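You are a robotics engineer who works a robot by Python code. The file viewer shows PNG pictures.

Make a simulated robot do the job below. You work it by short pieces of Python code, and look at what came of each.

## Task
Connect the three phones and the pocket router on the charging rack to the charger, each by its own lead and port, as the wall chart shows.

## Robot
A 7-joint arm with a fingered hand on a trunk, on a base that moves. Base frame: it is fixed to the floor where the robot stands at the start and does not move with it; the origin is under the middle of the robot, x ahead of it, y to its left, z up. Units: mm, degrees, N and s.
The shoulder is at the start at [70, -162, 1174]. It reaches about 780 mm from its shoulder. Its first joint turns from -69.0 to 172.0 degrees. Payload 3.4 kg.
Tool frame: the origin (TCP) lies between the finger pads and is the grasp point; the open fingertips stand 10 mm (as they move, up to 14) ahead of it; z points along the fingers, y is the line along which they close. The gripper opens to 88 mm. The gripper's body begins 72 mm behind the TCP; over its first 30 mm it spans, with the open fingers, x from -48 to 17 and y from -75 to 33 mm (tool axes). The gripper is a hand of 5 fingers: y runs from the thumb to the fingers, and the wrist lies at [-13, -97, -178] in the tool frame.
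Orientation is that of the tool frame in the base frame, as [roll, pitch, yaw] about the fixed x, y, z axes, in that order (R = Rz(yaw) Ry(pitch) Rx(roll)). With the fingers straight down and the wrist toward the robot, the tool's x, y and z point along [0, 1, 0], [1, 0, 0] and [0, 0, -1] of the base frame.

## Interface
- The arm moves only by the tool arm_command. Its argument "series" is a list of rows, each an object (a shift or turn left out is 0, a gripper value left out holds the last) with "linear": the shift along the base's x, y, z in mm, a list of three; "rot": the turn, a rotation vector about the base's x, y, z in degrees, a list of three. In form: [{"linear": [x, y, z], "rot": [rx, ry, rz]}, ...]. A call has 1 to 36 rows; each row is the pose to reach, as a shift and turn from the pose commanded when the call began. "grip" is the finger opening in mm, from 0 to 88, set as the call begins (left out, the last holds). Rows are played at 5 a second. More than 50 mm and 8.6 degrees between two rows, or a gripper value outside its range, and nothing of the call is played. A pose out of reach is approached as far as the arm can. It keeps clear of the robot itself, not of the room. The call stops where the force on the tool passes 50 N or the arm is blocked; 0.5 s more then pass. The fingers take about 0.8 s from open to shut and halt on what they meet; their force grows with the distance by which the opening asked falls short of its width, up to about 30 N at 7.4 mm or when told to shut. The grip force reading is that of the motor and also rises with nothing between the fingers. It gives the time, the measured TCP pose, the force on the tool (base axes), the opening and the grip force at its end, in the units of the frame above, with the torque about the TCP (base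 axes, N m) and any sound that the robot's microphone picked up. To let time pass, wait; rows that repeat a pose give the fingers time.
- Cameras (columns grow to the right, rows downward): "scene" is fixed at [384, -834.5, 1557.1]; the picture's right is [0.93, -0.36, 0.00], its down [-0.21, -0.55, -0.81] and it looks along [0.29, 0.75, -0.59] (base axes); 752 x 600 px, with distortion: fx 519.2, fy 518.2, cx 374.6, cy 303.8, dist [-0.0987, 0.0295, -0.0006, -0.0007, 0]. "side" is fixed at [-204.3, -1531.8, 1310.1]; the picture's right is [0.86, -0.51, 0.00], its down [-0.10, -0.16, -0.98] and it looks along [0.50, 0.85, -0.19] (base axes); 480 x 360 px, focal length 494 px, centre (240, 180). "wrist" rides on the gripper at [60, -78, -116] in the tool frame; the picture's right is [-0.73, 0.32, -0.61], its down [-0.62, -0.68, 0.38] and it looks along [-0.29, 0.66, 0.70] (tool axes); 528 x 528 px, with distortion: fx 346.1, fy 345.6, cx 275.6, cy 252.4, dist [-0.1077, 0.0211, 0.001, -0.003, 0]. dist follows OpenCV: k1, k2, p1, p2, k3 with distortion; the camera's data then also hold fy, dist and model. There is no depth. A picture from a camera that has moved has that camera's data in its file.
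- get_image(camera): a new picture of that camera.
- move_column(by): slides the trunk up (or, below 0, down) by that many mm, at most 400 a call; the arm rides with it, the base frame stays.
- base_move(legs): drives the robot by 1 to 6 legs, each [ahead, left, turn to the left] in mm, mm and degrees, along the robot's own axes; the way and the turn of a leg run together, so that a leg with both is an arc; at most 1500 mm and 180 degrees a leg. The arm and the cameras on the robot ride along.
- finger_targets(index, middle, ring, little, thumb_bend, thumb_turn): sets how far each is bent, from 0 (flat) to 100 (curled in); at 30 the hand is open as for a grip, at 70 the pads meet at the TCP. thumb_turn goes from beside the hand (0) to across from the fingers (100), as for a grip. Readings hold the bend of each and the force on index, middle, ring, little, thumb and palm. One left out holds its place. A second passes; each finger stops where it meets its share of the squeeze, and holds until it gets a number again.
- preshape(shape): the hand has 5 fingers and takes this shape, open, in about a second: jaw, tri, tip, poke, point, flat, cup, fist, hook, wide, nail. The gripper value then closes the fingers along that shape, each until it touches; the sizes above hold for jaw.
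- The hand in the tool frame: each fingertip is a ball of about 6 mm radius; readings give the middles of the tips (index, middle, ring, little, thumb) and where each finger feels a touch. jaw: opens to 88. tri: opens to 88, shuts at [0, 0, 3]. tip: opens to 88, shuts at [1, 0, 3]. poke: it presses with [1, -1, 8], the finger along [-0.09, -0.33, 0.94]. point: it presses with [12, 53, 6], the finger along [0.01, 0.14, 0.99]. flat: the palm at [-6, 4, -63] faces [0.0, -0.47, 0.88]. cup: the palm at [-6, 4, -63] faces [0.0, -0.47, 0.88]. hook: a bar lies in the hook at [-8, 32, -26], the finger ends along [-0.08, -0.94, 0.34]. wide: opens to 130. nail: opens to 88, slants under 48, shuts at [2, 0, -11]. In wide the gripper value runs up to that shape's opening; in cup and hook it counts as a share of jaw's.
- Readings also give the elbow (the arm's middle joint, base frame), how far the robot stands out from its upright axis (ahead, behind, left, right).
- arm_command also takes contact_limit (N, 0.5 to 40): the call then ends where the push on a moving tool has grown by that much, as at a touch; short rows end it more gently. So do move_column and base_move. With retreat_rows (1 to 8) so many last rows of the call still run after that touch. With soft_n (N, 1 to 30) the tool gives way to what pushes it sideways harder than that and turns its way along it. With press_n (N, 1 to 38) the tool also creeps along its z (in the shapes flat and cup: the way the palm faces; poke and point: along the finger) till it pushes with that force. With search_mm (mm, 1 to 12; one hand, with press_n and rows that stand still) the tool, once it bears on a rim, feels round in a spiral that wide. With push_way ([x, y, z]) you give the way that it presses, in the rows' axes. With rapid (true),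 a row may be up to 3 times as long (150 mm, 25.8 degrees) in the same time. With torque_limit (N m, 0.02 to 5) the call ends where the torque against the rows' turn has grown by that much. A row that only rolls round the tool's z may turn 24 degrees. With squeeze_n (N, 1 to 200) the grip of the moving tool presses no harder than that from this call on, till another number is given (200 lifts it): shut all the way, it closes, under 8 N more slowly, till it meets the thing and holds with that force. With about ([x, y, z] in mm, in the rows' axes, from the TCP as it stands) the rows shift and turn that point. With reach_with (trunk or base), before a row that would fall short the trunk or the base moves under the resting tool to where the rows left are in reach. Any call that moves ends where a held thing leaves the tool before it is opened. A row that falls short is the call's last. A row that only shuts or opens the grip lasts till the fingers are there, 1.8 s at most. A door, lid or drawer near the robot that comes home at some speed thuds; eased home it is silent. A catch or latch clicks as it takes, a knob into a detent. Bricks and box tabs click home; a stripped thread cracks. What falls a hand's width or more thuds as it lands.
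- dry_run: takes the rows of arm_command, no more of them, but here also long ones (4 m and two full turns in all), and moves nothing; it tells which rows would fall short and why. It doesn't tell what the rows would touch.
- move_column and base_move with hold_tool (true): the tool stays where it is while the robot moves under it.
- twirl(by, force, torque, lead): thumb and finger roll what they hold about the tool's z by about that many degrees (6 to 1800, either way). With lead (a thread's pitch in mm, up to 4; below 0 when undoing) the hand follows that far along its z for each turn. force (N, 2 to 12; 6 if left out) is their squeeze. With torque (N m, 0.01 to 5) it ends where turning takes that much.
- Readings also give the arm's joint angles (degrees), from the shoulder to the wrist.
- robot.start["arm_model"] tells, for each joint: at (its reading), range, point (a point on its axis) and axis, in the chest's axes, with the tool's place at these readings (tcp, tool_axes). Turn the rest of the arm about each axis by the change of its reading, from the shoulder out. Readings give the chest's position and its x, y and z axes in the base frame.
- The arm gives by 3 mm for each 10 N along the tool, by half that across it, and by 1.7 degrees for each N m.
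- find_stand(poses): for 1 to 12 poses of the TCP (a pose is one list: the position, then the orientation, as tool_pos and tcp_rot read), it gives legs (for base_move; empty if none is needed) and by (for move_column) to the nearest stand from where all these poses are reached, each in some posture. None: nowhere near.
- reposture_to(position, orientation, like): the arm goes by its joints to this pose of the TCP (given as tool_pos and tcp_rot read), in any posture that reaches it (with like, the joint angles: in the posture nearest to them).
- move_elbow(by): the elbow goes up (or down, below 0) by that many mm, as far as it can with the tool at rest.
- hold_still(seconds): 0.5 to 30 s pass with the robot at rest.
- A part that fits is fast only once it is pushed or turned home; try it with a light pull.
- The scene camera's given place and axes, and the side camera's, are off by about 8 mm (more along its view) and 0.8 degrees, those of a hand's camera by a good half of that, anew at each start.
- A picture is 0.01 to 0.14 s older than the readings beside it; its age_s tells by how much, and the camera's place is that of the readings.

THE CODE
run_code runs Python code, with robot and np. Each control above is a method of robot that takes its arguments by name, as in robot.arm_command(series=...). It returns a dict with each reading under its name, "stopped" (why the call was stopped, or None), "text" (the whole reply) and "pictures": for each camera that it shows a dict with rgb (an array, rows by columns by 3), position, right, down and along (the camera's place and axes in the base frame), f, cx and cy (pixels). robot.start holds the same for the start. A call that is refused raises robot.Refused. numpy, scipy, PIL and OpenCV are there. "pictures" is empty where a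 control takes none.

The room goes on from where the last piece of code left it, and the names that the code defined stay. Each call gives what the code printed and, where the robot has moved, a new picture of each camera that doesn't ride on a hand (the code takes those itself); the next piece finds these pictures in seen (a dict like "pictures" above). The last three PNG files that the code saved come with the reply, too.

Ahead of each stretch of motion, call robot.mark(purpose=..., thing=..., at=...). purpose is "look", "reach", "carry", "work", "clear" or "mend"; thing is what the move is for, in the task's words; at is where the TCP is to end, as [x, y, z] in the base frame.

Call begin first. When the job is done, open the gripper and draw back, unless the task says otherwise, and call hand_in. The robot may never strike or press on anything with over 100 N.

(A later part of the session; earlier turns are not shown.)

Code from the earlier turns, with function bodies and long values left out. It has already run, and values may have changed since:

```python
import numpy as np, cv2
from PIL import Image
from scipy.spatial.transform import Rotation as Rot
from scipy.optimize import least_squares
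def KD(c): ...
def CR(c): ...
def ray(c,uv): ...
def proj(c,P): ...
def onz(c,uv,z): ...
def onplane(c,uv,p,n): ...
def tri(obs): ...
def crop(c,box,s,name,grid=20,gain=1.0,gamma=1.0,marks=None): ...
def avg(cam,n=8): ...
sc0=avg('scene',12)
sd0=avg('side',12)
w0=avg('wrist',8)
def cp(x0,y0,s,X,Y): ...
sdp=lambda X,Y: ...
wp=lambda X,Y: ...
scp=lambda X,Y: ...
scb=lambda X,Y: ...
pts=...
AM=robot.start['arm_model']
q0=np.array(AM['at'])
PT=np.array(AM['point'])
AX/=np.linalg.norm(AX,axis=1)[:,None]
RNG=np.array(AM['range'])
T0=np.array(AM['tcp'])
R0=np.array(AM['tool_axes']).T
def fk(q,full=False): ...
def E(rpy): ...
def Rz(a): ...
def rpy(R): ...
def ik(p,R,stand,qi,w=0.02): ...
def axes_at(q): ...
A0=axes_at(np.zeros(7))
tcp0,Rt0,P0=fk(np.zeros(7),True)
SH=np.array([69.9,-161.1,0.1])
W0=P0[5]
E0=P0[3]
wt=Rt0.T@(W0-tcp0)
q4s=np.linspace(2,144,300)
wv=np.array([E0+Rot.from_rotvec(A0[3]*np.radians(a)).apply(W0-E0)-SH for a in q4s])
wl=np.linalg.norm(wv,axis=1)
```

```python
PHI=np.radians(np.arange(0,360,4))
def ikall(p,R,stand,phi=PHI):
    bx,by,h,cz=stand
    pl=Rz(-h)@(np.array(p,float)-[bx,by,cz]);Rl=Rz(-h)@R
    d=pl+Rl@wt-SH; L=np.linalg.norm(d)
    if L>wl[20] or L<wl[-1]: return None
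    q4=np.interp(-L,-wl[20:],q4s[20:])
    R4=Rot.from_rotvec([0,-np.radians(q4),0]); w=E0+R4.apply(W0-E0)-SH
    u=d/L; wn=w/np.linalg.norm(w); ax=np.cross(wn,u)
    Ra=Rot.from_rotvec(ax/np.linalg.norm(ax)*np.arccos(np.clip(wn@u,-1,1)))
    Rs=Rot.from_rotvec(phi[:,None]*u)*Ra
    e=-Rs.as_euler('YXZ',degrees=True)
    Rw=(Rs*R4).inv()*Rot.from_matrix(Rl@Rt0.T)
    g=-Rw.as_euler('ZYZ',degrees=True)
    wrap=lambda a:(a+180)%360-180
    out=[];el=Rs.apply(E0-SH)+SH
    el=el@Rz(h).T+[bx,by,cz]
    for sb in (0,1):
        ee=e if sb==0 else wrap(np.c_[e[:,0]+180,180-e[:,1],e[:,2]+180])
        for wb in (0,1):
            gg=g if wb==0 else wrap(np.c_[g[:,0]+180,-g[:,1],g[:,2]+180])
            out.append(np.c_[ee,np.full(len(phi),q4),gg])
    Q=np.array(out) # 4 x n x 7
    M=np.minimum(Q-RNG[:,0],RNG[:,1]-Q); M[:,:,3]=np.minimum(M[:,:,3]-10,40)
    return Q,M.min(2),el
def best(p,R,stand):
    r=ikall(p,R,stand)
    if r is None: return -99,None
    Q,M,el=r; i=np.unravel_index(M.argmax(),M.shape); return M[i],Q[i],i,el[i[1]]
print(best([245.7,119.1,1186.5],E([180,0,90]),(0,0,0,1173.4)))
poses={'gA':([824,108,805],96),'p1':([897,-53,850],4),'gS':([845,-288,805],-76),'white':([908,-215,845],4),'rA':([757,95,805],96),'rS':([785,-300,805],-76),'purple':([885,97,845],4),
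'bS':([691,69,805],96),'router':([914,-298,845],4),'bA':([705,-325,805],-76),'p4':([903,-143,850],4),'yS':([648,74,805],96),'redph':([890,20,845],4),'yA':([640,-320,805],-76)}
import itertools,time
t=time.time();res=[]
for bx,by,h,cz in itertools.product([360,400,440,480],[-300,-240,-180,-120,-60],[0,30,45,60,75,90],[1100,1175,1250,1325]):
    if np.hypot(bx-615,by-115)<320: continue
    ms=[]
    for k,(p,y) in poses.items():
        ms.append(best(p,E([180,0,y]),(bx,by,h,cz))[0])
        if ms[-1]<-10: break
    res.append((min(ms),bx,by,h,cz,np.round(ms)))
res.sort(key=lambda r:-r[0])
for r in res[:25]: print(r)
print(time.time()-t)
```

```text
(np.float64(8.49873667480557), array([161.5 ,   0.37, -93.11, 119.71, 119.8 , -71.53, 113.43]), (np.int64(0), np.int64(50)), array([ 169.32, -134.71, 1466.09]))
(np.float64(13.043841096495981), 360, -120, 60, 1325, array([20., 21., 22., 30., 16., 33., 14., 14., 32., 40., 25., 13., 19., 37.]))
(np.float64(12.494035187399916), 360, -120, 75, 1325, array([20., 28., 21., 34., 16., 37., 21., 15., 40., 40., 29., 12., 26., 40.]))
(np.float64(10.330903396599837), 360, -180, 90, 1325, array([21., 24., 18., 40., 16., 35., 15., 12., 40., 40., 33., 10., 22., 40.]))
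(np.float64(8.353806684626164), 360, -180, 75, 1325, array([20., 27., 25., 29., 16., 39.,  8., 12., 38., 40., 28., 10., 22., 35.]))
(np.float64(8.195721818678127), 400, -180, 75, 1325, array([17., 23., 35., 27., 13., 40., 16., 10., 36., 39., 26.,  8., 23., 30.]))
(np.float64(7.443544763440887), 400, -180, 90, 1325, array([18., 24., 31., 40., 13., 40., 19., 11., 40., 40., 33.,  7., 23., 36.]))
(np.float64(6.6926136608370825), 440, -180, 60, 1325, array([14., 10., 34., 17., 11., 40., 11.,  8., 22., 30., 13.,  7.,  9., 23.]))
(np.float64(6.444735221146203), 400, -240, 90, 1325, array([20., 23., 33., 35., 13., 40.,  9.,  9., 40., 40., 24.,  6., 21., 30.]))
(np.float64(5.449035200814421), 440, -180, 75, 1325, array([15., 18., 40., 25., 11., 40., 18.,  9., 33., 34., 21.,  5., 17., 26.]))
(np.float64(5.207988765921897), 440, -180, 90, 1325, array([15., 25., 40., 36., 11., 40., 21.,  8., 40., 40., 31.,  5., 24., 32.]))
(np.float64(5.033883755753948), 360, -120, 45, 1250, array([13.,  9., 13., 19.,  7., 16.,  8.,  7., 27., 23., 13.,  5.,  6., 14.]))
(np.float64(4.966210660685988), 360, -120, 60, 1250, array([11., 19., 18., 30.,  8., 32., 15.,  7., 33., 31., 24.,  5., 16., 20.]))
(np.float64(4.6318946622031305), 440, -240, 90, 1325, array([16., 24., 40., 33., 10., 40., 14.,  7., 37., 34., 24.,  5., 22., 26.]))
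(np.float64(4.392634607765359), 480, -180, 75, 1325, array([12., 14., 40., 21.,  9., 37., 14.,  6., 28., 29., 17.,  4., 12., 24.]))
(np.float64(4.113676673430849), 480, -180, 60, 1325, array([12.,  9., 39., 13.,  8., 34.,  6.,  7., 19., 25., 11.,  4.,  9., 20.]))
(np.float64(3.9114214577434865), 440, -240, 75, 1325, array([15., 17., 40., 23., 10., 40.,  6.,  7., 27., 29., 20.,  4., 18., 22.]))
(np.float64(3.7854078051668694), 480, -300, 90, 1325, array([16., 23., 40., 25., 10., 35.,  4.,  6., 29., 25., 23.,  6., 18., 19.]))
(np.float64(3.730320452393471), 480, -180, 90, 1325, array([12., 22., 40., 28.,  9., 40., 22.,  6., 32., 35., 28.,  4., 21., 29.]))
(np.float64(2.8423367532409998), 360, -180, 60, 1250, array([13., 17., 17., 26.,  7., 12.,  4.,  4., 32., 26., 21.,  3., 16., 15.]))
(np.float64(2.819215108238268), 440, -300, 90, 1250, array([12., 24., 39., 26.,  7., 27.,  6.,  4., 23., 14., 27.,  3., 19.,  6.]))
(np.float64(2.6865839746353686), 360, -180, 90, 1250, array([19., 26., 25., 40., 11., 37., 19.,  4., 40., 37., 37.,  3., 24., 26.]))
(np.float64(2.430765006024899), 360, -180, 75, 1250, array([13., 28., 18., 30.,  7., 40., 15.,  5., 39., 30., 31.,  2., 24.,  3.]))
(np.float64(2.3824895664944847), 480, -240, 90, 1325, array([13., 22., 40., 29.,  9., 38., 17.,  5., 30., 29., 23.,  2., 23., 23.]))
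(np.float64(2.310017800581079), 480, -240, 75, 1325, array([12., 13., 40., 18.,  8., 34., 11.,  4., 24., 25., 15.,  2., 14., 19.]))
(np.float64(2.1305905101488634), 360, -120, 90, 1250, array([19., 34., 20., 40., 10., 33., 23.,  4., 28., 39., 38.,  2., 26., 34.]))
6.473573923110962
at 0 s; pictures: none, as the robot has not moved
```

```python
def bestb(p,R,stand,b):
    r=ikall(p,R,stand)
    if r is None: return -99,None
    Q,M,el=r; i=M[b].argmax(); return M[b,i],Q[b,i],el[i],(M[b]>0).sum()*4
r=ikall([245.7,119.1,1186.5],E([180,0,90]),(0,0,0,1173.4)); print(r[0][:,50]); print(fk(r[0][1,50]))
t=time.time()
for b in (0,1):
  res=[]
  for bx,by,h,cz in itertools.product([320,360,400,440],[-240,-180,-120,-60,0],[30,45,60,75,90,105],[1250,1300,1350,1400]):
    if np.hypot(bx-615,by-115)<320: continue
    ms=[]
    for k,(p,y) in poses.items():
        ms.append(bestb(p,E([180,0,y]),(bx,by,h,cz),b)[0])
        if ms[-1]<-10: break
    res.append((min(ms),bx,by,h,cz,np.round(ms)))
  res.sort(key=lambda r:-r[0])
  for r in res[:10]: print(b,r)
  st=res[0][1:5]
  for k,(p,y) in poses.items(): print(k,bestb(p,E([180,0,y]),st,b))
```

```text
[[161.5    0.37 -93.11 119.71 119.8  -71.53 113.43]
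 [161.5    0.37 -93.11 119.71 -60.2   71.53 -66.57]
 [-18.5  179.63  86.89 119.71 119.8  -71.53 113.43]
 [-18.5  179.63  86.89 119.71 -60.2   71.53 -66.57]]
(array([246.01, 119.36,  12.98]), array([[-0.,  1.,  0.],
       [ 1.,  0., -0.],
       [-0.,  0., -1.]]))
0 (np.float64(11.875527749728192), 440, -180, 90, 1400, array([24., 24., 22., 23., 19., 26., 17., 15., 21., 35., 23., 12., 23., 40.]))
0 (np.float64(10.56839973623967), 400, -180, 90, 1350, array([21., 24., 18., 21., 16., 20., 17., 13., 18., 33., 23., 11., 22., 40.]))
0 (np.float64(9.219400419877184), 400, -240, 105, 1350, array([23., 18., 17., 14., 17., 30., 11., 12., 23., 40., 17.,  9., 17., 40.]))
0 (np.float64(9.209978336909243), 360, -120, 90, 1300, array([18., 24., 12., 18., 14., 25., 22., 12., 30., 32., 21.,  9., 25., 39.]))
0 (np.float64(8.03905536555239), 440, -180, 75, 1350, array([18., 19., 11., 24., 14., 14., 17., 11., 25., 22., 22.,  8., 18., 33.]))
0 (np.float64(7.7202843474790335), 440, -180, 90, 1350, array([18., 24., 20., 21., 14., 25., 20., 11., 22., 37., 23.,  8., 23., 38.]))
0 (np.float64(7.656811769870757), 360, -120, 75, 1350, array([24., 28., 12., 27., 19.,  8., 19., 17., 26., 15., 29., 15., 26., 20.]))
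0 (np.float64(7.226470800746929), 360, -180, 90, 1300, array([19., 25., 17., 20., 13., 18., 17., 10., 17., 28., 24.,  7., 23., 36.]))
0 (np.float64(7.175363873468058), 400, -180, 105, 1350, array([22., 17.,  7., 20., 17., 26., 16., 12., 28., 36., 14.,  9., 18., 40.]))
0 (np.float64(6.986813362807155), 440, -180, 105, 1350, array([19., 19., 23., 12., 14., 33., 18., 10., 40., 38., 14.,  7., 20., 40.]))
gA (np.float64(23.739903979315997), array([ -8.7 ,   2.8 ,  23.  ,  78.52, -31.81, -57.26,  76.64]), array([ 627.38, -130.87, 1091.77]), np.int64(268))
p1 (np.float64(24.208376133167327), array([ 42.39,   6.05, 120.38,  74.74, -86.84, -56.79,  92.33]), array([ 657.97,   84.52, 1165.42]), np.int64(72))
gS (np.float64(22.375095386714094), array([  -5.54,   53.74, -124.47,   41.32, -141.62,  -54.94,  141.3 ]), array([ 836.23, -145.48, 1200.98]), np.int64(60))
white (np.float64(22.95023640204505), array([ 22.72,   8.4 , 123.32,  79.88, -60.4 , -58.05,  71.3 ]), array([ 669.64,   -7.92, 1115.41]), np.int64(144))
rA (np.float64(18.742589903203083), array([-13.75,  -2.03,  14.89,  85.08, -37.55, -62.26,  84.56]), array([ 597.57, -156.87, 1093.53]), np.int64(188))
rS (np.float64(25.63795116786686), array([  -4.02,   56.54, -121.36,   59.82, -137.83,  -41.09,  130.63]), array([ 845.34, -138.14, 1211.03]), np.int64(76))
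purple (np.float64(17.43407526225277), array([  51.89,   13.27,  126.31,   42.98, -119.  ,  -63.57,  126.97]), array([ 694.21,  111.86, 1204.52]), np.int64(128))
bS (np.float64(14.795943682174315), array([-19.36,  -8.2 ,   8.66,  89.62, -45.15, -64.52,  91.17]), array([ 561.36, -185.15, 1101.81]), np.int64(76))
router (np.float64(20.844600763807954), array([  9.17,   9.83, 123.48,  75.29, -47.8 , -60.16,  67.35]), array([ 677.14,  -77.82, 1101.16]), np.int64(220))
bA (np.float64(35.22445701021398), array([ -10.59,   54.77, -111.78,   72.45, -127.59,  -28.15,  113.45]), array([ 838.12, -157.09, 1205.68]), np.int64(124))
p4 (np.float64(23.467798831195466), array([ 33.94,   7.58, 123.53,  80.91, -72.8 , -55.51,  77.49]), array([ 665.3 ,   45.98, 1139.9 ]), np.int64(108))
yS (np.float64(11.875527749728192), array([-18.98,  -9.2 ,   1.4 ,  88.22, -48.54, -69.12,  97.51]), array([ 552.5 , -182.41, 1102.45]), np.int64(60))
redph (np.float64(22.92286958960611), array([  48.1 ,    7.56,  121.49,   63.23, -101.17,  -58.08,  107.84]), array([ 665.73,  105.43, 1186.66]), np.int64(72))
yA (np.float64(40.0), array([ -14.09,   52.23, -103.87,   81.3 , -110.8 ,  -18.09,   92.75]), array([ 828.31, -167.98, 1197.09]), np.int64(156))
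1 (np.float64(12.31532650286806), 360, -120, 75, 1350, array([12., 28., 14., 37., 15., 34., 19., 17., 40., 40., 29., 15., 26., 40.]))
1 (np.float64(11.875527749728178), 440, -180, 90, 1400, array([20., 28., 29., 40., 19., 40., 17., 15., 40., 40., 37., 12., 23., 40.]))
1 (np.float64(10.642701467519489), 360, -120, 60, 1300, array([14., 19., 22., 30., 13., 33., 16., 12., 32., 40., 24., 11., 18., 31.]))
1 (np.float64(10.606388820346723), 400, -180, 75, 1350, array([18., 24., 33., 28., 16., 40., 13., 12., 38., 40., 27., 11., 23., 37.]))
1 (np.float64(10.568399736239655), 400, -180, 90, 1350, array([15., 25., 27., 40., 16., 40., 17., 13., 40., 40., 35., 11., 22., 40.]))
1 (np.float64(9.435425931657733), 360, -120, 75, 1300, array([10., 29., 24., 27., 13., 39., 22., 12., 24., 40., 28.,  9., 26., 36.]))
1 (np.float64(9.219400419877184), 400, -240, 105, 1350, array([18., 32., 21., 40., 16., 33., 11., 12., 40., 40., 40.,  9., 23., 40.]))
1 (np.float64(8.172258717174628), 440, -180, 75, 1400, array([21., 21., 37., 30., 19., 40.,  8., 15., 39., 40., 26., 13., 21., 40.]))
1 (np.float64(8.104622428647446), 320, -120, 75, 1300, array([ 9., 28.,  8., 31., 10., 29., 18., 13., 40., 40., 28., 12., 25., 40.]))
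1 (np.float64(8.077833825391743), 360, -180, 75, 1300, array([16., 27., 27., 28., 13., 40., 12.,  9., 26., 40., 29.,  8., 23., 29.]))
gA (np.float64(12.31532650286806), array([   2.5 ,   -8.97,   43.76,   87.22,  151.68,   50.56, -145.53]), array([ 514.8 ,  -54.02, 1043.15]), np.int64(140))
p1 (np.float64(27.85021175699916), array([ 52.5 ,   7.95, 116.47,  73.76,  82.07,  53.15, -95.1 ]), array([ 659.32,  112.45, 1155.9 ]), np.int64(132))
gS (np.float64(14.202818774382592), array([  -3.62,   61.63, -101.95,   27.55,   -2.23,   66.8 ,  -25.97]), array([ 779.12, -177.1 , 1179.57]), np.int64(120))
white (np.float64(36.5230258381045), array([  25.84,   80.7 , -107.3 ,   76.57,  -98.81,   44.48,  -10.26]), array([ 830.55, -146.89, 1277.38]), np.int64(168))
rA (np.float64(14.758762405206312), array([ -12.2 ,   -6.27,   23.25,   96.57,  149.24,   58.61, -124.64]), array([ 501.74, -126.65, 1043.33]), np.int64(120))
rS (np.float64(34.43290504581637), array([  -3.89,   70.32, -102.82,   56.18,   -1.7 ,   46.57,  -27.8 ]), array([ 801.67, -181.54, 1220.68]), np.int64(120))
purple (np.float64(19.164449707703454), array([ 61.33,  10.02, 125.18,  45.84,  49.74,  61.84, -59.87]), array([ 673.73,  132.71, 1191.67]), np.int64(116))
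bS (np.float64(16.974339656318392), array([ -23.46,   -3.96,    8.5 ,  103.81,  144.5 ,   64.03, -109.03]), array([ 492.14, -183.45, 1056.01]), np.int64(76))
router (np.float64(40.0), array([  5.19,  80.96, -98.86,  70.46, -93.01,  31.57, -17.24]), array([ 824.73, -169.43, 1273.75]), np.int64(220))
bA (np.float64(40.0), array([-13.03,  71.43, -97.43,  73.44,   2.44,  29.88, -34.87]), array([ 799.61, -198.23, 1229.04]), np.int64(128))
p4 (np.float64(28.795713351031523), array([  45.  ,   12.88,  118.2 ,   78.58,   95.9 ,   51.53, -110.96]), array([ 675.36,   74.3 , 1131.62]), np.int64(144))
yS (np.float64(15.246807966026608), array([ -25.15,   -7.29,    3.04,  104.54,  138.19,   65.75, -104.39]), array([ 470.33, -185.45, 1060.55]), np.int64(52))
redph (np.float64(25.78825004679578), array([ 57.62,   6.9 , 118.94,  63.81,  67.61,  55.21, -78.85]), array([ 657.78,  130.37, 1175.83]), np.int64(120))
yA (np.float64(40.0), array([-12.6 ,  70.02, -99.97,  85.52,  11.79,  16.74, -44.17]), array([ 796.14, -199.14, 1222.45]), np.int64(104))
at 0 s; pictures: none, as the robot has not moved
```

```python
def bestf(p,R,stand,b=1):
    r=ikall(p,R,stand)
    if r is None: return -99,None
    Q,M,el=r; Q=np.r_[Q[b],Q[b+2]]; m=np.r_[M[b],M[b+2]]; el=np.r_[el,el]; m=np.where(Q[:,2]<-10,m,-99); i=m.argmax(); return m[i],Q[i],el[i],(m>0).sum()*4
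keys=list(poses); t=time.time()
tab=[]
for bx,by,h,cz in itertools.product([280,330,380,430,480],[-300,-200,-100,0,100,200,300,400],[-15,0,15,30,45,60,75,90],[1000,1100,1200,1300,1400]):
    if np.hypot(bx-615,by-115)<320: continue
    tab.append([bx,by,h,cz]+[bestf(p,E([180,0,y]),(bx,by,h,cz))[0] for p,y in poses.values()])
tab=np.array(tab); print(time.time()-t)
def top(ks,n=5):
    m=tab[:,[4+keys.index(k) for k in ks]]; o=np.argsort(-(m.min(1)+0.01*m.mean(1)))[:n]
    print(ks)
    for i in o: print('  ',tab[i,:4],m[i].round())
top(keys,8)
top(['gA','p1']);top(['gS','white']);top(['gA','p1','gS','white']);top(['rA','p4']);top(['rS','purple']);top(['bS','router']);top(['bA','p4']);top(['yS','redph']);top(['yA','p1'])
top(['gA','rA','bS','yS','p1','p4','redph','router']);top(['gS','rS','bA','yA','white','purple','p4','p1'])
```

```text
22.766643285751343
['gA', 'p1', 'gS', 'white', 'rA', 'rS', 'purple', 'bS', 'router', 'bA', 'p4', 'yS', 'redph', 'yA']
   [ 480. -200.   75. 1400.] [16. 18. 40. 29. 11. 40.  9. 10. 36. 40. 22.  9. 17. 40.]
   [ 430. -200.   90. 1400.] [16. 26. 28. 40. 14. 40. 13.  8. 40. 40. 35.  6. 21. 40.]
   [ 480. -200.   90. 1400.] [17. 26. 40. 40. 11. 40. 16.  6. 40. 40. 33.  5. 21. 40.]
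   [ 480. -300.   90. 1300.] [13. 12. 40. 20.  9. 30.  3.  6. 24. 19. 13.  5.  9. 13.]
   [ 330. -200.   90. 1300.] [15. 17. 12.  7. 13. 30.  5.  6. 40. 40. 27.  2. 13. 38.]
   [ 330. -100.   60. 1300.] [11. 11. 15. 19.  8. 28.  5.  2. 27. 40. 14.  4.  9. 37.]
   [ 480. -200.   60. 1300.] [ 8.  9. 37.  8.  6. 28.  2.  4. 12. 18.  9.  2.  8. 13.]
   [ 380. -200.   75. 1300.] [16. 11. 32. 20.  8. 40.  4.  2. 32. 35. 12.  1.  9. 25.]
['gA', 'p1']
   [ 380.  400.   45. 1300.] [36. 40.]
   [ 430.  400.   30. 1400.] [40. 36.]
   [ 280.  400.   60. 1100.] [33. 35.]
   [ 330.  400.   45. 1200.] [33. 40.]
   [ 280.  400.   45. 1200.] [40. 31.]
['gS', 'white']
   [ 480. -200.   90. 1400.] [40. 40.]
   [ 430. -200.   90. 1300.] [40. 33.]
   [ 430. -300.   90. 1400.] [32. 33.]
   [ 380. -300.   90. 1200.] [32. 32.]
   [ 480. -300.   90. 1400.] [40. 31.]
['gA', 'p1', 'gS', 'white']
   [ 480. -300.   90. 1400.] [24. 21. 40. 31.]
   [ 430. -300.   90. 1400.] [28. 19. 32. 33.]
   [ 480. -200.   90. 1400.] [17. 26. 40. 40.]
   [ 430. -200.   75. 1400.] [17. 19. 35. 29.]
   [ 430. -200.   90. 1400.] [16. 26. 28. 40.]
['rA', 'p4']
   [ 430.  400.   30. 1300.] [30. 40.]
   [ 430.  400.   15. 1300.] [26. 37.]
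   [ 380. -300.   90. 1400.] [26. 26.]
   [ 430. -300.   90. 1400.] [21. 26.]
   [ 380.  400.   45. 1200.] [20. 38.]
['rS', 'purple']
   [ 480. -200.   90. 1400.] [40. 16.]
   [ 330. -100.   90. 1100.] [15. 19.]
   [ 330. -100.   90. 1300.] [21. 13.]
   [ 330. -100.   90. 1200.] [21. 13.]
   [ 430. -200.   90. 1400.] [40. 13.]
['bS', 'router']
   [ 330. -300.   90. 1400.] [23. 30.]
   [ 330. -100.   45. 1400.] [23. 29.]
   [ 330. -300.   75. 1400.] [22. 29.]
   [ 330. -300.   60. 1400.] [21. 22.]
   [ 380. -300.   60. 1400.] [20. 22.]
['bA', 'p4']
   [ 380. -200.   90. 1400.] [40. 36.]
   [ 430. -200.   90. 1400.] [40. 35.]
   [ 330. -100.   75. 1200.] [37. 34.]
   [ 330. -200.   90. 1400.] [37. 34.]
   [ 480. -200.   90. 1400.] [40. 33.]
['yS', 'redph']
   [ 380.  400.   30. 1400.] [35. 36.]
   [ 330.  300.   45. 1400.] [30. 34.]
   [ 430.  400.   30. 1400.] [29. 34.]
   [ 330.  300.   30. 1400.] [32. 28.]
   [ 430.  400.   15. 1400.] [40. 28.]
['yA', 'p1']
   [ 330. -100.   90. 1400.] [36. 35.]
   [ 280. -100.   90. 1200.] [33. 33.]
   [ 280.    0.   75. 1200.] [37. 32.]
   [ 330. -100.   90. 1200.] [32. 36.]
   [ 330. -100.   90. 1300.] [37. 28.]
['gA', 'rA', 'bS', 'yS', 'p1', 'p4', 'redph', 'router']
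   [ 480. -300.   90. 1400.] [24. 18. 13. 11. 21. 26. 13. 39.]
   [ 430. -200.   75. 1400.] [17. 14. 11. 10. 19. 24. 16. 38.]
   [ 480. -200.   60. 1400.] [19. 15. 12.  9. 14. 16. 11. 24.]
   [ 380. -200.   90. 1400.] [16. 15. 12.  9. 26. 36. 20. 40.]
   [ 480. -200.   75. 1400.] [16. 11. 10.  9. 18. 22. 17. 36.]
['gS', 'rS', 'bA', 'yA', 'white', 'purple', 'p4', 'p1']
   [ 480. -200.   90. 1400.] [40. 40. 40. 40. 40. 16. 33. 26.]
   [ 430. -200.   90. 1400.] [28. 40. 40. 40. 40. 13. 35. 26.]
   [ 430. -200.   90. 1300.] [40. 40. 34. 25. 33. 10. 27. 16.]
   [ 330. -100.   90. 1200.] [10. 21. 31. 32. 40. 13. 38. 36.]
   [ 380. -200.   90. 1300.] [28. 40. 40. 31. 39.  9. 16. 15.]
at 0 s; pictures: none, as the robot has not moved
```

```python
tab=[]
for bx,by,h,cz in itertools.product([360,390,420,450],[-270,-230,-190,-150,-110],[80,90,100,110,120],[1300,1350,1400,1430]):
    if np.hypot(bx-615,by-115)<340: continue
    tab.append([bx,by,h,cz]+[bestf(p,E([180,0,y]),(bx,by,h,cz))[0] for p,y in poses.values()])
tab=np.array(tab); top(keys,15)
st=(420,-200,94,1400)
for k,(p,y) in poses.items(): print(k,bestf(p,E([180,0,y]),st))
for yaw in range(96,-5,-20):
    print(yaw,bestf([830,50,900],E([180,0,yaw]),st))
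```

```text
['gA', 'p1', 'gS', 'white', 'rA', 'rS', 'purple', 'bS', 'router', 'bA', 'p4', 'yS', 'redph', 'yA']
   [ 450. -270.  120. 1350.] [20. 40. 22. 40. 20. 30. 18. 12. 40. 37. 40. 11. 30. 40.]
   [ 450. -230.  110. 1400.] [18. 39. 14. 40. 18. 34. 18. 12. 40. 40. 40. 10. 30. 40.]
   [ 450. -230.  100. 1400.] [19. 31. 31. 40. 17. 40. 14. 10. 40. 40. 40.  8. 25. 40.]
   [ 420. -270.  110. 1350.] [21. 32. 24. 40. 20. 34.  8. 11. 40. 40. 40.  9. 23. 40.]
   [ 390. -270.  120. 1300.] [18. 39. 11. 37. 17. 21. 11. 12. 34. 28. 32.  8. 26. 35.]
   [ 450. -190.   80. 1400.] [16. 21. 39. 33. 12. 40. 11.  8. 40. 40. 27.  8. 18. 40.]
   [ 450. -230.  120. 1350.] [13. 40. 19. 40. 15. 27. 25. 11. 31. 33. 40.  8. 38. 38.]
   [ 450. -270.  110. 1350.] [21. 33. 30. 40. 15. 40. 14.  9. 40. 40. 40.  8. 24. 37.]
   [ 420. -230.  110. 1350.] [15. 37. 21. 40. 15. 31. 18.  9. 40. 39. 40.  7. 28. 40.]
   [ 450. -270.  100. 1350.] [21. 25. 39. 40. 13. 40. 10.  8. 40. 40. 34.  7. 18. 33.]
   [ 450. -190.  100. 1400.] [14. 36. 23. 40. 14. 39. 21.  8. 40. 40. 40.  7. 28. 40.]
   [ 420. -270.  120. 1300.] [18. 39. 17. 40. 18. 24. 15.  9. 37. 31. 25.  7. 28. 33.]
   [ 450. -230.  110. 1350.] [15. 38. 27. 40. 14. 36. 19.  8. 39. 40. 40.  6. 29. 40.]
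   [ 390. -230.  120. 1300.] [10. 29.  7. 39. 10. 18. 20. 10. 32. 26. 40.  6. 33. 31.]
   [ 420. -270.  120. 1350.] [20. 40. 15. 40. 19. 25.  6. 15. 37. 33. 40. 11. 29. 39.]
gA (np.float64(15.015596476399196), array([  48.14,   48.05, -131.98,   74.37, -147.8 ,   53.29,   -7.89]), array([ 780.17,   48.49, 1237.71]), np.int64(52))
p1 (np.float64(29.61771290907916), array([  34.92,   67.9 , -112.3 ,   67.64,  -80.43,   51.38,   -2.21]), array([ 846.39,  -28.23, 1278.69]), np.int64(72))
gS (np.float64(15.705697184298753), array([ -11.15,   48.72, -126.79,   27.71,   44.92,   64.44,  -34.13]), array([ 796.48, -163.1 , 1186.65]), np.int64(116))
white (np.float64(40.0), array([   4.68,   72.96, -101.26,   74.04,  -88.07,   30.87,    1.55]), array([ 861.95,  -94.89, 1282.88]), np.int64(72))
rA (np.float64(15.6246999510617), array([  47.49,   43.64, -130.17,   82.48, -148.38,   64.23,   -2.47]), array([ 761.32,   57.84, 1225.47]), np.int64(52))
rS (np.float64(39.56641407723035), array([-25.08,  57.31, -83.19,  53.96,  11.07,  41.43, -30.86]), array([ 825.34, -179.39, 1226.07]), np.int64(104))
purple (np.float64(12.978804357488002), array([  47.01,   41.83, -133.66,   24.98,  -46.62,   67.55,  -24.05]), array([ 754.44,   58.91, 1219.49]), np.int64(76))
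bS (np.float64(9.826890173149366), array([  49.52,   34.31, -137.09,   88.45, -144.69,   71.17,    8.96]), array([ 720.32,   80.41, 1211.6 ]), np.int64(44))
router (np.float64(40.0), array([  -8.6 ,   70.06, -100.48,   69.7 ,  -84.57,   18.59,   -1.99]), array([ 857.65, -124.09, 1270.72]), np.int64(80))
bA (np.float64(40.0), array([ -15.69,   55.47, -104.48,   69.44,   44.84,   30.64,  -58.46]), array([ 818.25, -162.45, 1211.6 ]), np.int64(100))
p4 (np.float64(39.18875643987613), array([  16.13,   73.42, -101.75,   74.71,  -87.8 ,   41.81,    1.49]), array([ 861.33,  -72.58, 1288.21]), np.int64(72))
yS (np.float64(7.822311716140774), array([  51.12,   27.04, -138.94,   87.8 , -139.17,   73.18,   11.72]), array([ 684.77,   96.44, 1205.45]), np.int64(36))
redph (np.float64(23.763375756178846), array([  44.95,   58.27, -121.03,   54.43,  -69.4 ,   57.24,   -8.75]), array([ 816.77,   17.19, 1260.17]), np.int64(68))
yA (np.float64(40.0), array([ -14.98,   53.18, -102.79,   79.74,   62.98,   21.23,  -78.19]), array([ 810.03, -162.39, 1201.46]), np.int64(108))
96 (np.float64(5.5590247985546455), array([  62.61,   66.6 , -141.44,  106.59, -157.97,   66.94,   -3.64]), array([ 843.63,   13.17, 1316.47]), np.int64(28))
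76 (np.float64(12.940245134876534), array([  60.73,   66.14, -133.41,  102.92, -140.71,   68.06,    0.08]), array([ 841.12,   15.8 , 1312.77]), np.int64(36))
56 (np.float64(13.75806080028974), array([  63.54,   64.21, -133.24,   97.32, -122.79,   65.87,    5.23]), array([ 835.27,   27.79, 1314.54]), np.int64(32))
36 (np.float64(15.025574318323862), array([  60.9 ,   64.67, -126.36,   90.41, -107.  ,   65.97,    7.24]), array([ 835.75,   24.87, 1311.09]), np.int64(36))
16 (np.float64(17.525257550666254), array([  62.17,   63.99, -127.24,   82.87,  -89.53,   63.47,    9.51]), array([ 833.72,   29.14, 1312.21]), np.int64(40))
-4 (np.float64(18.74472233101858), array([  62.24,   63.93, -128.26,   75.48,  -72.06,   61.59,   10.95]), array([ 833.69,   29.07, 1312.  ]), np.int64(44))
at 0 s; pictures: none, as the robot has not moved
```

```python
def show(r,keys=('stopped','time','tool_pos','tcp_rot','ft_force','torque','gripper_width','finger_force','joint angles')):
    print(' | '.join(f"{k}: {r.get(k)}" for k in keys))
robot.mark(purpose='reach',thing='green lead, charger plug',at=[824,108,810])
r=robot.move_column(by=230); show(r)
th=np.radians(95); Mx=np.array([[np.sin(th),-(1-np.cos(th))],[1-np.cos(th),np.sin(th)]])/th
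v=np.linalg.solve(Mx,[410,-215]); print(v)
r=robot.base_move(legs=[[float(v[0]),float(v[1]),95]]); print(r['text'])
w1=avg('wrist',4); Image.fromarray(w1['rgb']).save('a.png')
```

```text
stopped: None | time: 3.4 | tool_pos: [245.8, 119.6, 1415.0] | tcp_rot: [-180.0, -0.1, 90.1] | ft_force: [0.7, -0.3, -0.6] | torque: [0.03, 0.02, 0.0] | gripper_width: 87.3 | finger_force: 0.0 | joint angles: [152.4, 0.1, -86.3, 119.8, -66.0, 80.5, -61.5]
[ 133.22 -503.23]
time: 8.0
tool_pos: [266.5, 17.2, 1416.1]
tcp_rot: [-179.9, -0.1, -174.8]
ft_force: [-1.0, 0.2, 0.2]
torque: [0.03, 0.0, 0.01]
gripper_width: 87.3
finger_force: 0.1
shape: jaw
bend: [30.0, 30.0, 30.0, 30.0, 30.0, 97.0]
finger forces: [0.1, 0.0, 0.0, 0.0, 0.1, 0.1]
fingertips: [[4.8, 49.1, 1.7], [-9.2, 50.2, 3.4], [-22.9, 50.2, 0.0], [-36.3, 48.6, -16.7], [0.3, -50.2, 0.4]]
joint angles: [152.5, 0.2, -86.2, 119.7, -65.9, 80.7, -61.6]
elbow: [524.6, 3.0, 1680.8]
trunk travel left (down, up): [-890.0, 50.0]
robot x, y, heading: [405.4, -217.8, 95.3]
stands out: [309.0, 261.0, 261.0, 261.0]
chest position: [407.7, -217.4, 1403.0]
chest axes: [[-0.0876, 0.9962, 0.0005], [-0.9962, -0.0876, -0.0001], [-0.0001, -0.0005, 1.0]]
cut short: leg 1
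at 8 s; pictures: scene, side, a.png
```

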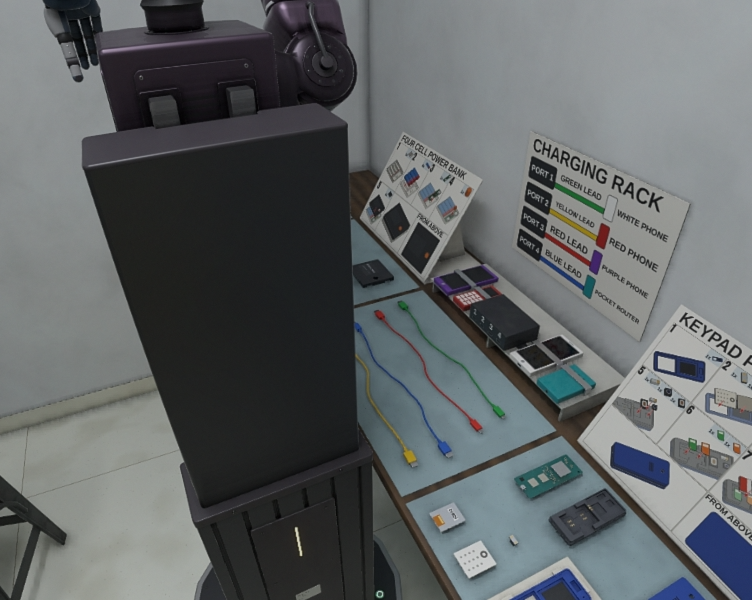

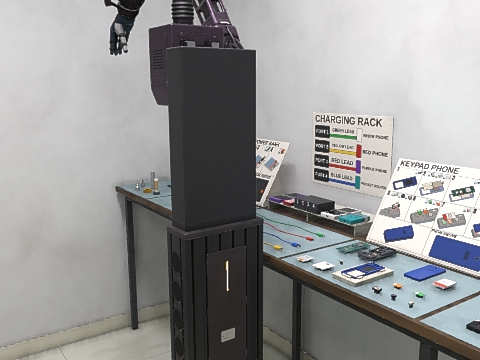

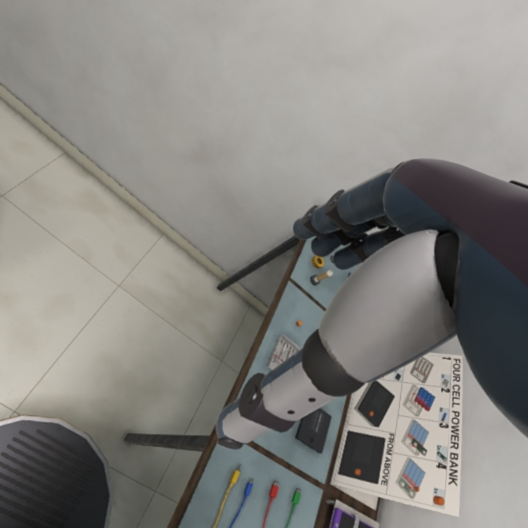

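```python
print(r['stopped'])
last=r
def cur(): return np.array(last['tool_pos'],float),E(last['tcp_rot'])
from scipy.spatial.transform import Slerp
from scipy.interpolate import PchipInterpolator
def mkrows(wps,step=40,astep=7,start=None,ease=True):
    p0,R0_=start if start is not None else cur()
    P=[p0]+[np.array(w[0],float) for w in wps]; Rs=[R0_]
    for w in wps: Rs.append(Rs[-1] if w[1] is None else (E(w[1]) if np.ndim(w[1])==1 else w[1]))
    s=[0]
    for i in range(1,len(P)):
        s.append(s[-1]+max(np.linalg.norm(P[i]-P[i-1])/step,np.degrees(Rot.from_matrix(Rs[i]@Rs[i-1].T).magnitude())/astep,1e-3))
    s=np.array(s); f=PchipInterpolator(s,np.array(P)); sl=Slerp(s,Rot.from_matrix(np.array(Rs)))
    n=max(1,int(np.ceil(s[-1])))
    while True:
        if ease and n>=3:
            wts=np.r_[0.5,np.ones(n-1),0.5]; u=np.cumsum(wts)/wts.sum()*s[-1]
        else: u=np.arange(1,n+1)/n*s[-1]
        u=np.clip(u,0,s[-1]); pp=f(u); rr=sl(u)
        d=np.linalg.norm(np.diff(np.vstack([p0,pp]),axis=0),axis=1)
        if d.max()<49.5: break
        n+=1
    return [{'linear':[round(float(x),2) for x in a-p0],'rot':[round(float(x),3) for x in np.degrees((b*Rot.from_matrix(R0_).inv()).as_rotvec())]} for a,b in zip(pp,rr)]
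def dry(wps,**k):
    rows=mkrows(wps,**k); d=robot.dry_run(series=rows); print(len(rows),'rows:',d['text']); return d
def go(wps,step=40,astep=7,hold=0,**kw):
    global last
    rows=mkrows(wps,step,astep); rows+= [rows[-1]]*hold
    last=robot.arm_command(series=rows,**kw); show(last); return last
def rel(rows,**kw):
    global last
    last=robot.arm_command(series=[{'linear':[float(x) for x in a]} if not isinstance(a,dict) else a for a in rows],**kw); show(last); return last
d=dry([([520,60,1200],[180,0,140]),([760,50,980],[180,0,96])])
print(d.keys())
d=dry([([520,60,1200],[180,0,140]),([760,50,980],[180,0,96]),([824,108,870],None),([824,108,805],None)])
d=dry([([520,60,1200],[180,0,140]),([760,50,980],[180,0,96]),([824,108,805],None),([860,-53,850],[180,0,4])],step=48,astep=8.4)
```

```text
None
18 rows: would fall short: row 5, 6, 7, 8, 9, 10, 11, 12, 13, 14, 15, 16, 17, 18 (row 5: joint 4 at its end (1 is at the shoulder); short by 31.0 mm and 4.0 degrees; another posture of the arm reaches the last pose; with reach_with the robot looks for a place from which the rows are in reach)
fingertips at the last pose, as now bent (base frame): [[809.0, 61.0, 978.0], [811.0, 48.0, 977.0], [812.0, 34.0, 980.0], [812.0, 20.0, 996.0], [711.0, 46.0, 979.0]]
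dict_keys(['stopped', 'text', 'would fall short', 'fingertips at the last pose, as now bent (base frame)', 'pictures'])
23 rows: would fall short: row 5, 6, 7, 8, 9, 10, 11, 12, 13, 14, 15, 16, 17, 18, 19, 20, 21, 22, 23 (row 5: joint 4 at its end (1 is at the shoulder); short by 35.0 mm and 4.0 degrees; another posture of the arm reaches the last pose; with reach_with the robot looks for a place from which the rows are in reach)
fingertips at the last pose, as now bent (base frame): [[873.0, 119.0, 803.0], [875.0, 106.0, 802.0], [876.0, 92.0, 805.0], [876.0, 78.0, 821.0], [775.0, 104.0, 804.0]]
Traceback (most recent call last):
  File "code11", line 37, in <module>
    d=dry([([520,60,1200],[180,0,140]),([760,50,980],[180,0,96]),([824,108,805],None),([860,-53,850],[180,0,4])],step=48,astep=8.4)
  File "code11", line 26, in dry
    rows=mkrows(wps,**k); d=robot.dry_run(series=rows); print(len(rows),'rows:',d['text']); return d
                            ~~~~~~~~~~~~~^^^^^^^^^^^^^
Refused: the rows must be a list of 1 to 36 entries
at 8 s; pictures: scene, side
```

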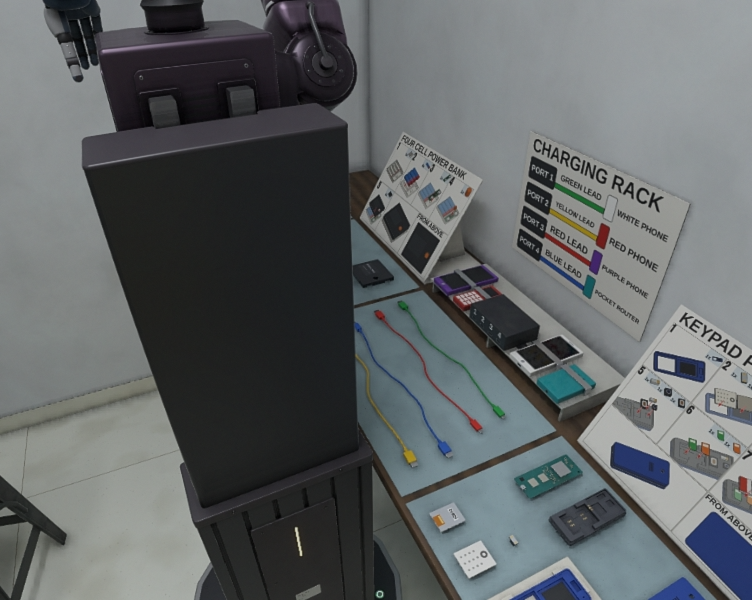

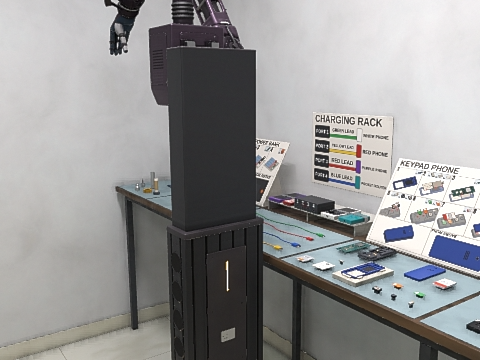

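```python
def stand():
    c=last['chest position']; return (c[0],c[1],last['robot x, y, heading'][2],c[2])
def wfk(q,st=None):
    st=st or stand(); p,R=fk(q); return Rz(st[2])@p+[st[0],st[1],st[3]],Rz(st[2])@R
for p in ([760,50,980],[790,100,930],[800,110,900],[824,108,805]):
    print(p,bestf(p,E([180,0,96]),stand()))
qa=np.array(last['joint angles']); qb=bestf([800,110,920],E([180,0,96]),stand())[1]
wps=[]
for t in np.linspace(0,1,7)[1:]:
    p,R=wfk(qa+(qb-qa)*t); wps.append((p,R)); print(p,rpy(R))
d=dry(wps,step=48,astep=8.3)
wps2=[([480,170,1330],[180,0,160]),([700,190,1120],[180,0,120]),([800,110,920],[180,0,96])]
d=dry(wps2,step=48,astep=8.3)
```

```text
[760, 50, 980] (np.float64(-1.7656790017480262), array([  78.15,   70.48, -145.05,  126.39, -151.13,   82.77,   -6.04]), array([ 835.77,    4.31, 1355.99]), np.int64(0))
[790, 100, 930] (np.float64(9.838924646402802), array([  69.09,   65.29, -135.92,  107.1 , -147.62,   71.16,  -12.87]), array([ 820.73,   21.83, 1331.57]), np.int64(28))
[800, 110, 900] (np.float64(14.545856265824114), array([  62.22,   62.09, -131.28,   98.06, -147.47,   66.45,  -14.19]), array([ 810.85,   26.73, 1310.36]), np.int64(52))
[824, 108, 805] (np.float64(17.712472046622793), array([  45.26,   49.2 , -126.68,   69.13, -146.29,   50.56,  -13.3 ]), array([ 766.28,   30.42, 1236.86]), np.int64(60))
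[ 272.33  125.21 1410.15] [-174.47  -14.98  169.4 ]
[ 321.41  232.37 1353.21] [-166.85  -21.94  149.03]
[ 410.17  303.4  1247.62] [-161.91  -21.18  128.91]
[ 529.32  310.2  1116.54] [-163.12  -15.69  113.03]
[664.72 242.2  995.54] [-170.     -8.33  102.28]
[800.37 110.04 919.96] [179.97  -0.02  96.02]
23 rows: every row is in reach
fingertips at the last pose, as now bent (base frame): [[849.0, 121.0, 918.0], [851.0, 108.0, 917.0], [853.0, 94.0, 920.0], [852.0, 80.0, 936.0], [751.0, 106.0, 919.0]]
20 rows: would fall short: row 11, 12, 13, 14, 15, 16, 17, 18, 19, 20 (row 11: joint 3, 4, 6 at its end (1 is at the shoulder); short by 15.0 mm and 2.0 degrees; another posture of the arm reaches the last pose; with reach_with the robot looks for a place from which the rows are in reach)
fingertips at the last pose, as now bent (base frame): [[849.0, 121.0, 918.0], [851.0, 108.0, 917.0], [852.0, 94.0, 920.0], [852.0, 80.0, 936.0], [751.0, 106.0, 919.0]]
at 8 s; pictures: scene, side
```

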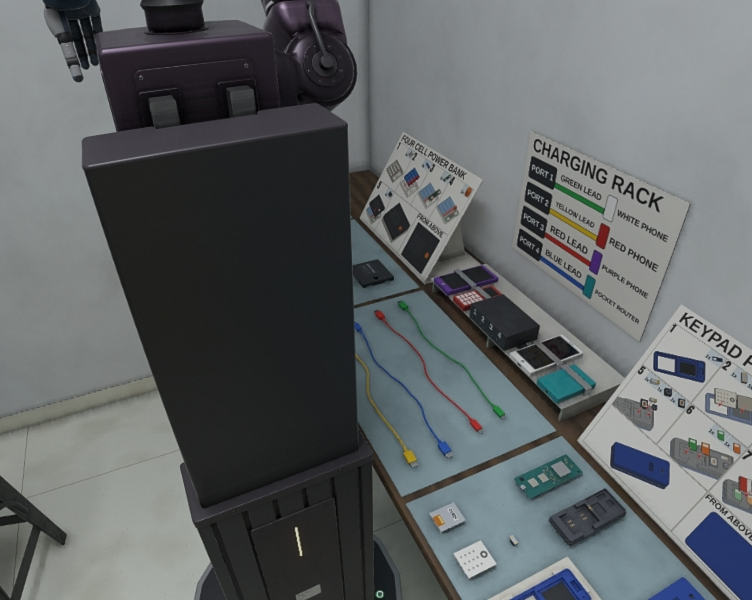

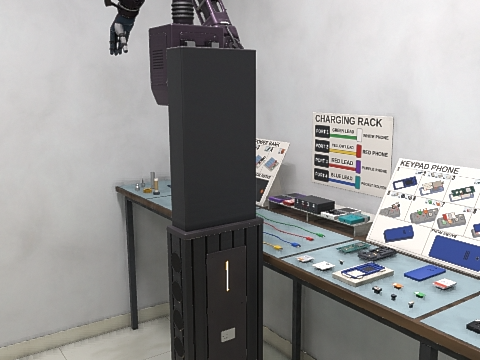

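```python
VIEWS={}
def snap(name,n=6):
    c=avg('wrist',n); c['tool']=cur(); c['tips']=last.get('fingertips'); VIEWS[name]=c; return c
w0['tool']=(np.array(robot.start['tool_pos']),E(robot.start['tcp_rot'])); VIEWS['w0']=w0
w1['tool']=cur(); VIEWS['w1']=w1
go(wps[:5],step=48,astep=8.3,grip=60)
c=snap('w2'); crop(c,(0,0,528,528),2,'a.png',50)
go([([800,110,920],[180,0,96])],grip=45)
c=snap('w3'); crop(c,(0,0,528,528),2,'b.png',50)
print(last['text'])
```

```text
stopped: None | time: 12.6 | tool_pos: [663.8, 244.6, 995.9] | tcp_rot: [-169.9, -8.3, 102.1] | ft_force: [0.0, -0.2, 0.3] | torque: [0.0, -0.01, 0.0] | gripper_width: 59.4 | finger_force: 0.0 | joint angles: [85.3, 51.6, -131.2, 106.0, -131.8, 69.0, -20.2]
stopped: None | time: 14.6 | tool_pos: [799.3, 107.8, 920.0] | tcp_rot: [-180.0, 0.0, 96.0] | ft_force: [-0.5, 0.5, 0.2] | torque: [-0.01, 0.05, 0.03] | gripper_width: 44.7 | finger_force: 0.1 | joint angles: [65.4, 64.9, -132.0, 103.4, -147.9, 69.7, -14.9]
time: 14.6
tool_pos: [799.3, 107.8, 920.0]
tcp_rot: [-180.0, 0.0, 96.0]
ft_force: [-0.5, 0.5, 0.2]
torque: [-0.01, 0.05, 0.03]
gripper_width: 44.7
finger_force: 0.1
shape: jaw
bend: [49.0, 49.0, 49.0, 49.0, 50.0, 100.0]
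finger forces: [0.0, 0.0, 0.1, 0.0, 0.0, 0.0]
fingertips: [[5.2, 28.2, 2.4], [-9.3, 29.0, 3.4], [-22.6, 29.4, 0.3], [-35.2, 31.1, -10.0], [0.3, -28.6, 1.7]]
joint angles: [65.4, 64.9, -132.0, 103.4, -147.9, 69.7, -14.9]
elbow: [818.5, 21.4, 1324.3]
joints allow a turn about the tool's z of: [240.0, -20.0]
trunk travel left (down, up): [-890.0, 50.0]
robot x, y, heading: [405.4, -217.8, 95.3]
stands out: [364.0, 261.0, 261.0, 508.0]
chest position: [410.0, -215.4, 1402.9]
chest axes: [[-0.0875, 0.9962, -0.0004], [-0.9962, -0.0875, 0.0022], [0.0021, 0.0005, 1.0]]
at 15 s; pictures: scene, side, a.png, b.png
```

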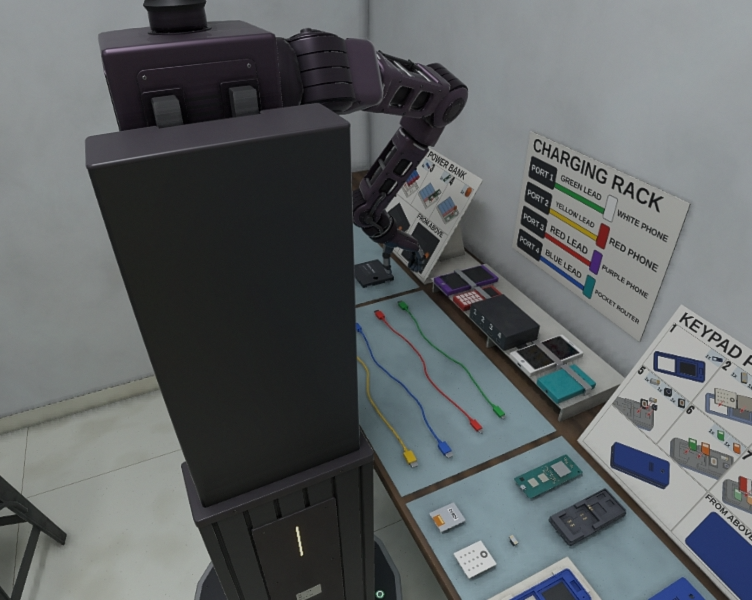

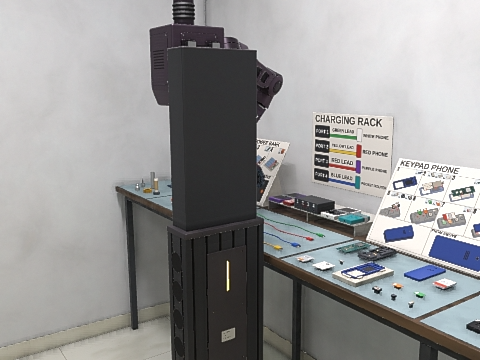

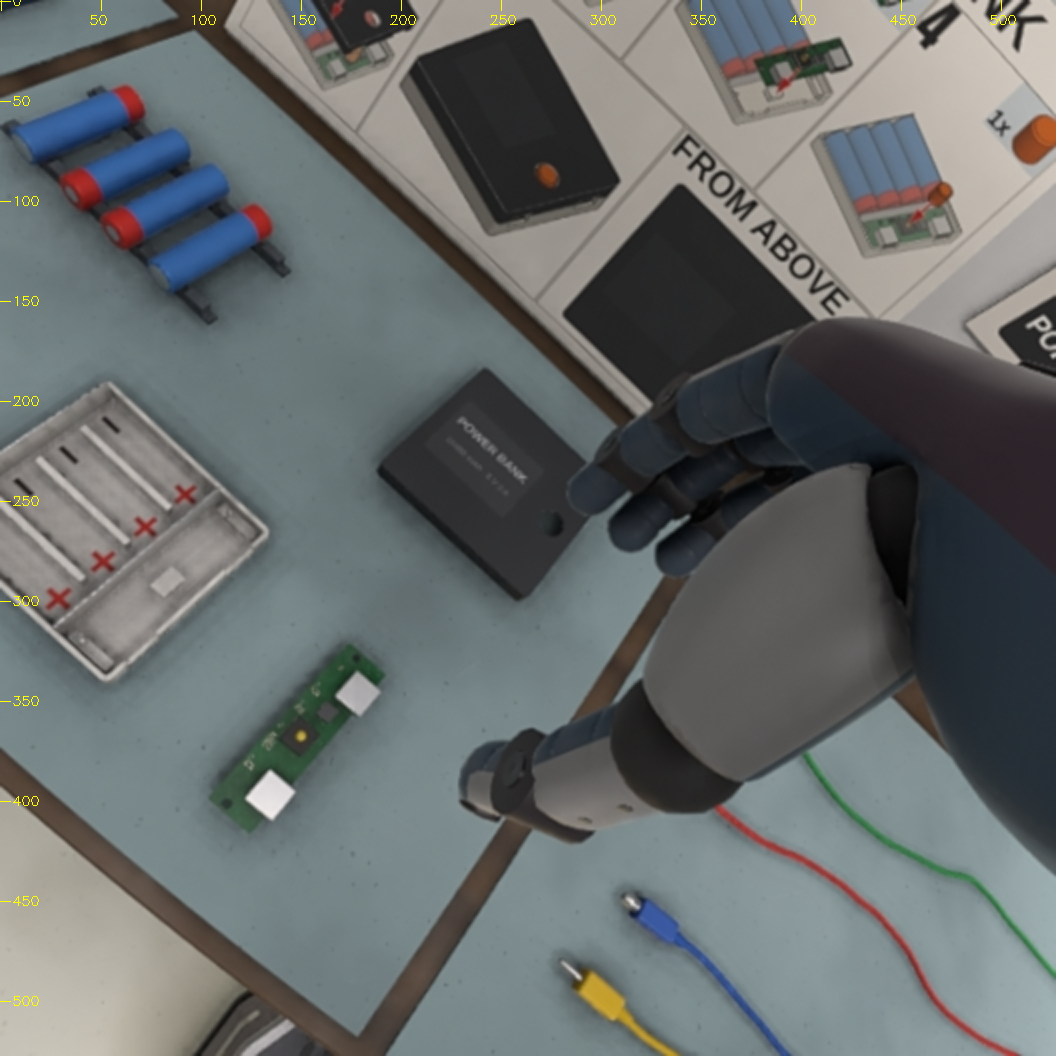

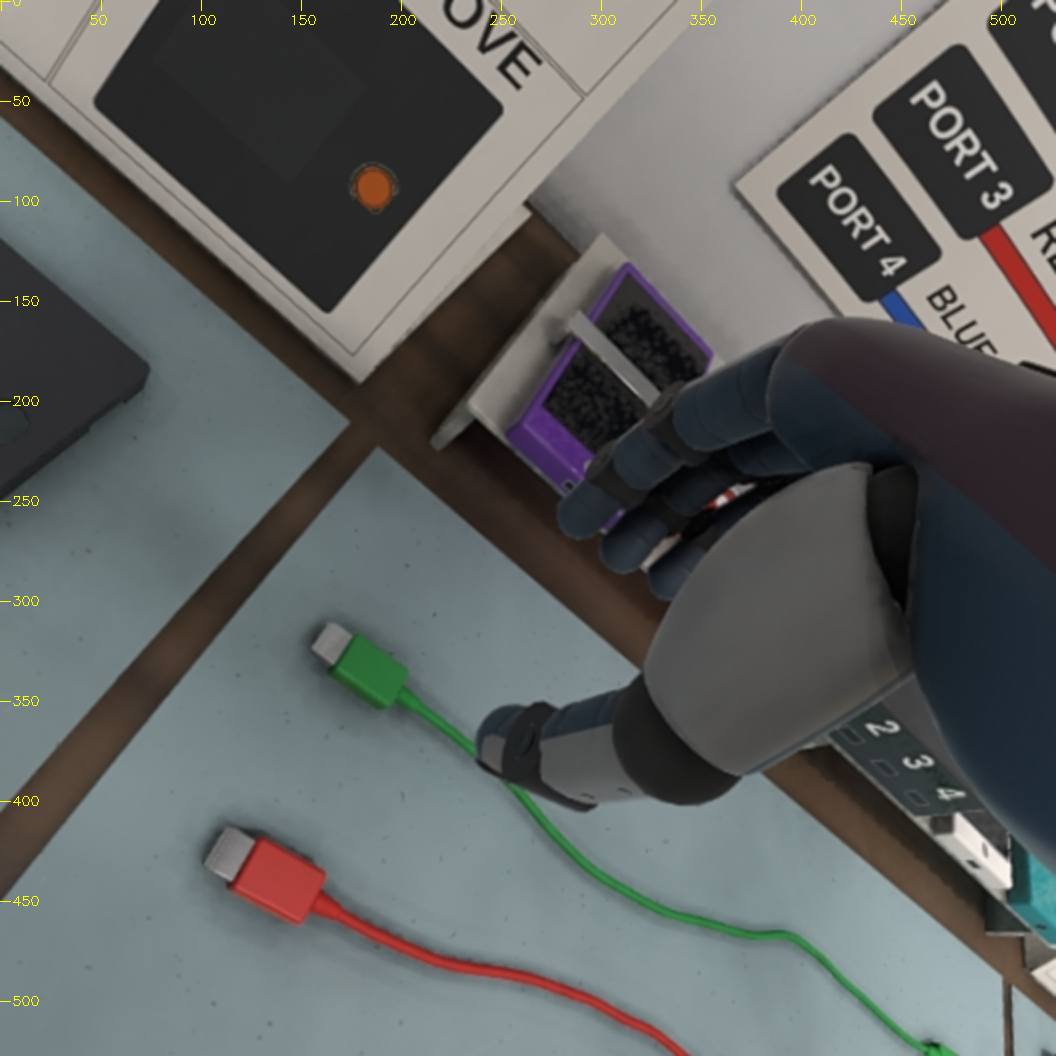

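```python
def handmask(c):
    m=np.ones((528,528),np.uint8)*255
    cv2.fillPoly(m,[np.array([[528,175],[420,152],[385,165],[330,185],[272,230],[272,275],[320,310],[310,335],[225,345],[210,430],[235,455],[310,430],[380,400],[455,345],[528,450]])],0)
    return m
sift=cv2.SIFT_create(contrastThreshold=0.015)
def feats(c,mask=None):
    g=cv2.cvtColor(c['rgb'],cv2.COLOR_RGB2GRAY); g=cv2.resize(g,None,fx=2,fy=2,interpolation=cv2.INTER_CUBIC)
    if mask is not None: mask=cv2.resize(mask,None,fx=2,fy=2,interpolation=cv2.INTER_NEAREST)
    k,d=sift.detectAndCompute(g,mask); return np.array([p.pt for p in k])/2-0.25-0.125,d
def match(a,b,ca,cb,tol=12):
    ms=cv2.BFMatcher().knnMatch(a[1],b[1],k=2); out=[]
    for m,n in ms:
        if m.distance<0.8*n.distance:
            P,e=tri([(ca,a[0][m.queryIdx]),(cb,b[0][m.trainIdx])])
            if max(e)<tol and 500<P[0]<1200 and 750<P[2]<1300 and (P-ca['position'])@ca['along']>50: out.append((a[0][m.queryIdx],b[0][m.trainIdx],P,e[0]))
    return out
F={k:feats(c,handmask(c)) for k,c in VIEWS.items()}
for a,b in itertools.combinations(VIEWS,2):
    o=match(F[a],F[b],VIEWS[a],VIEWS[b]); print(a,b,len(o),np.median([x[3] for x in o]) if o else None)
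c=VIEWS['w3']
crop(c,(90,290,230,480),6,'a.png',10)
crop(c,(405,340,528,480),8,'b.png',10,gamma=.7)
crop(VIEWS['w2'],(265,430,365,528),10,'c.png',10)
```

```text
w0 w1 104 1.4
w0 w2 78 0.95
w0 w3 47 1.2
w1 w2 55 0.8
w1 w3 16 2.7
w2 w3 29 0.6
at 15 s; pictures: a.png, b.png, c.png
```

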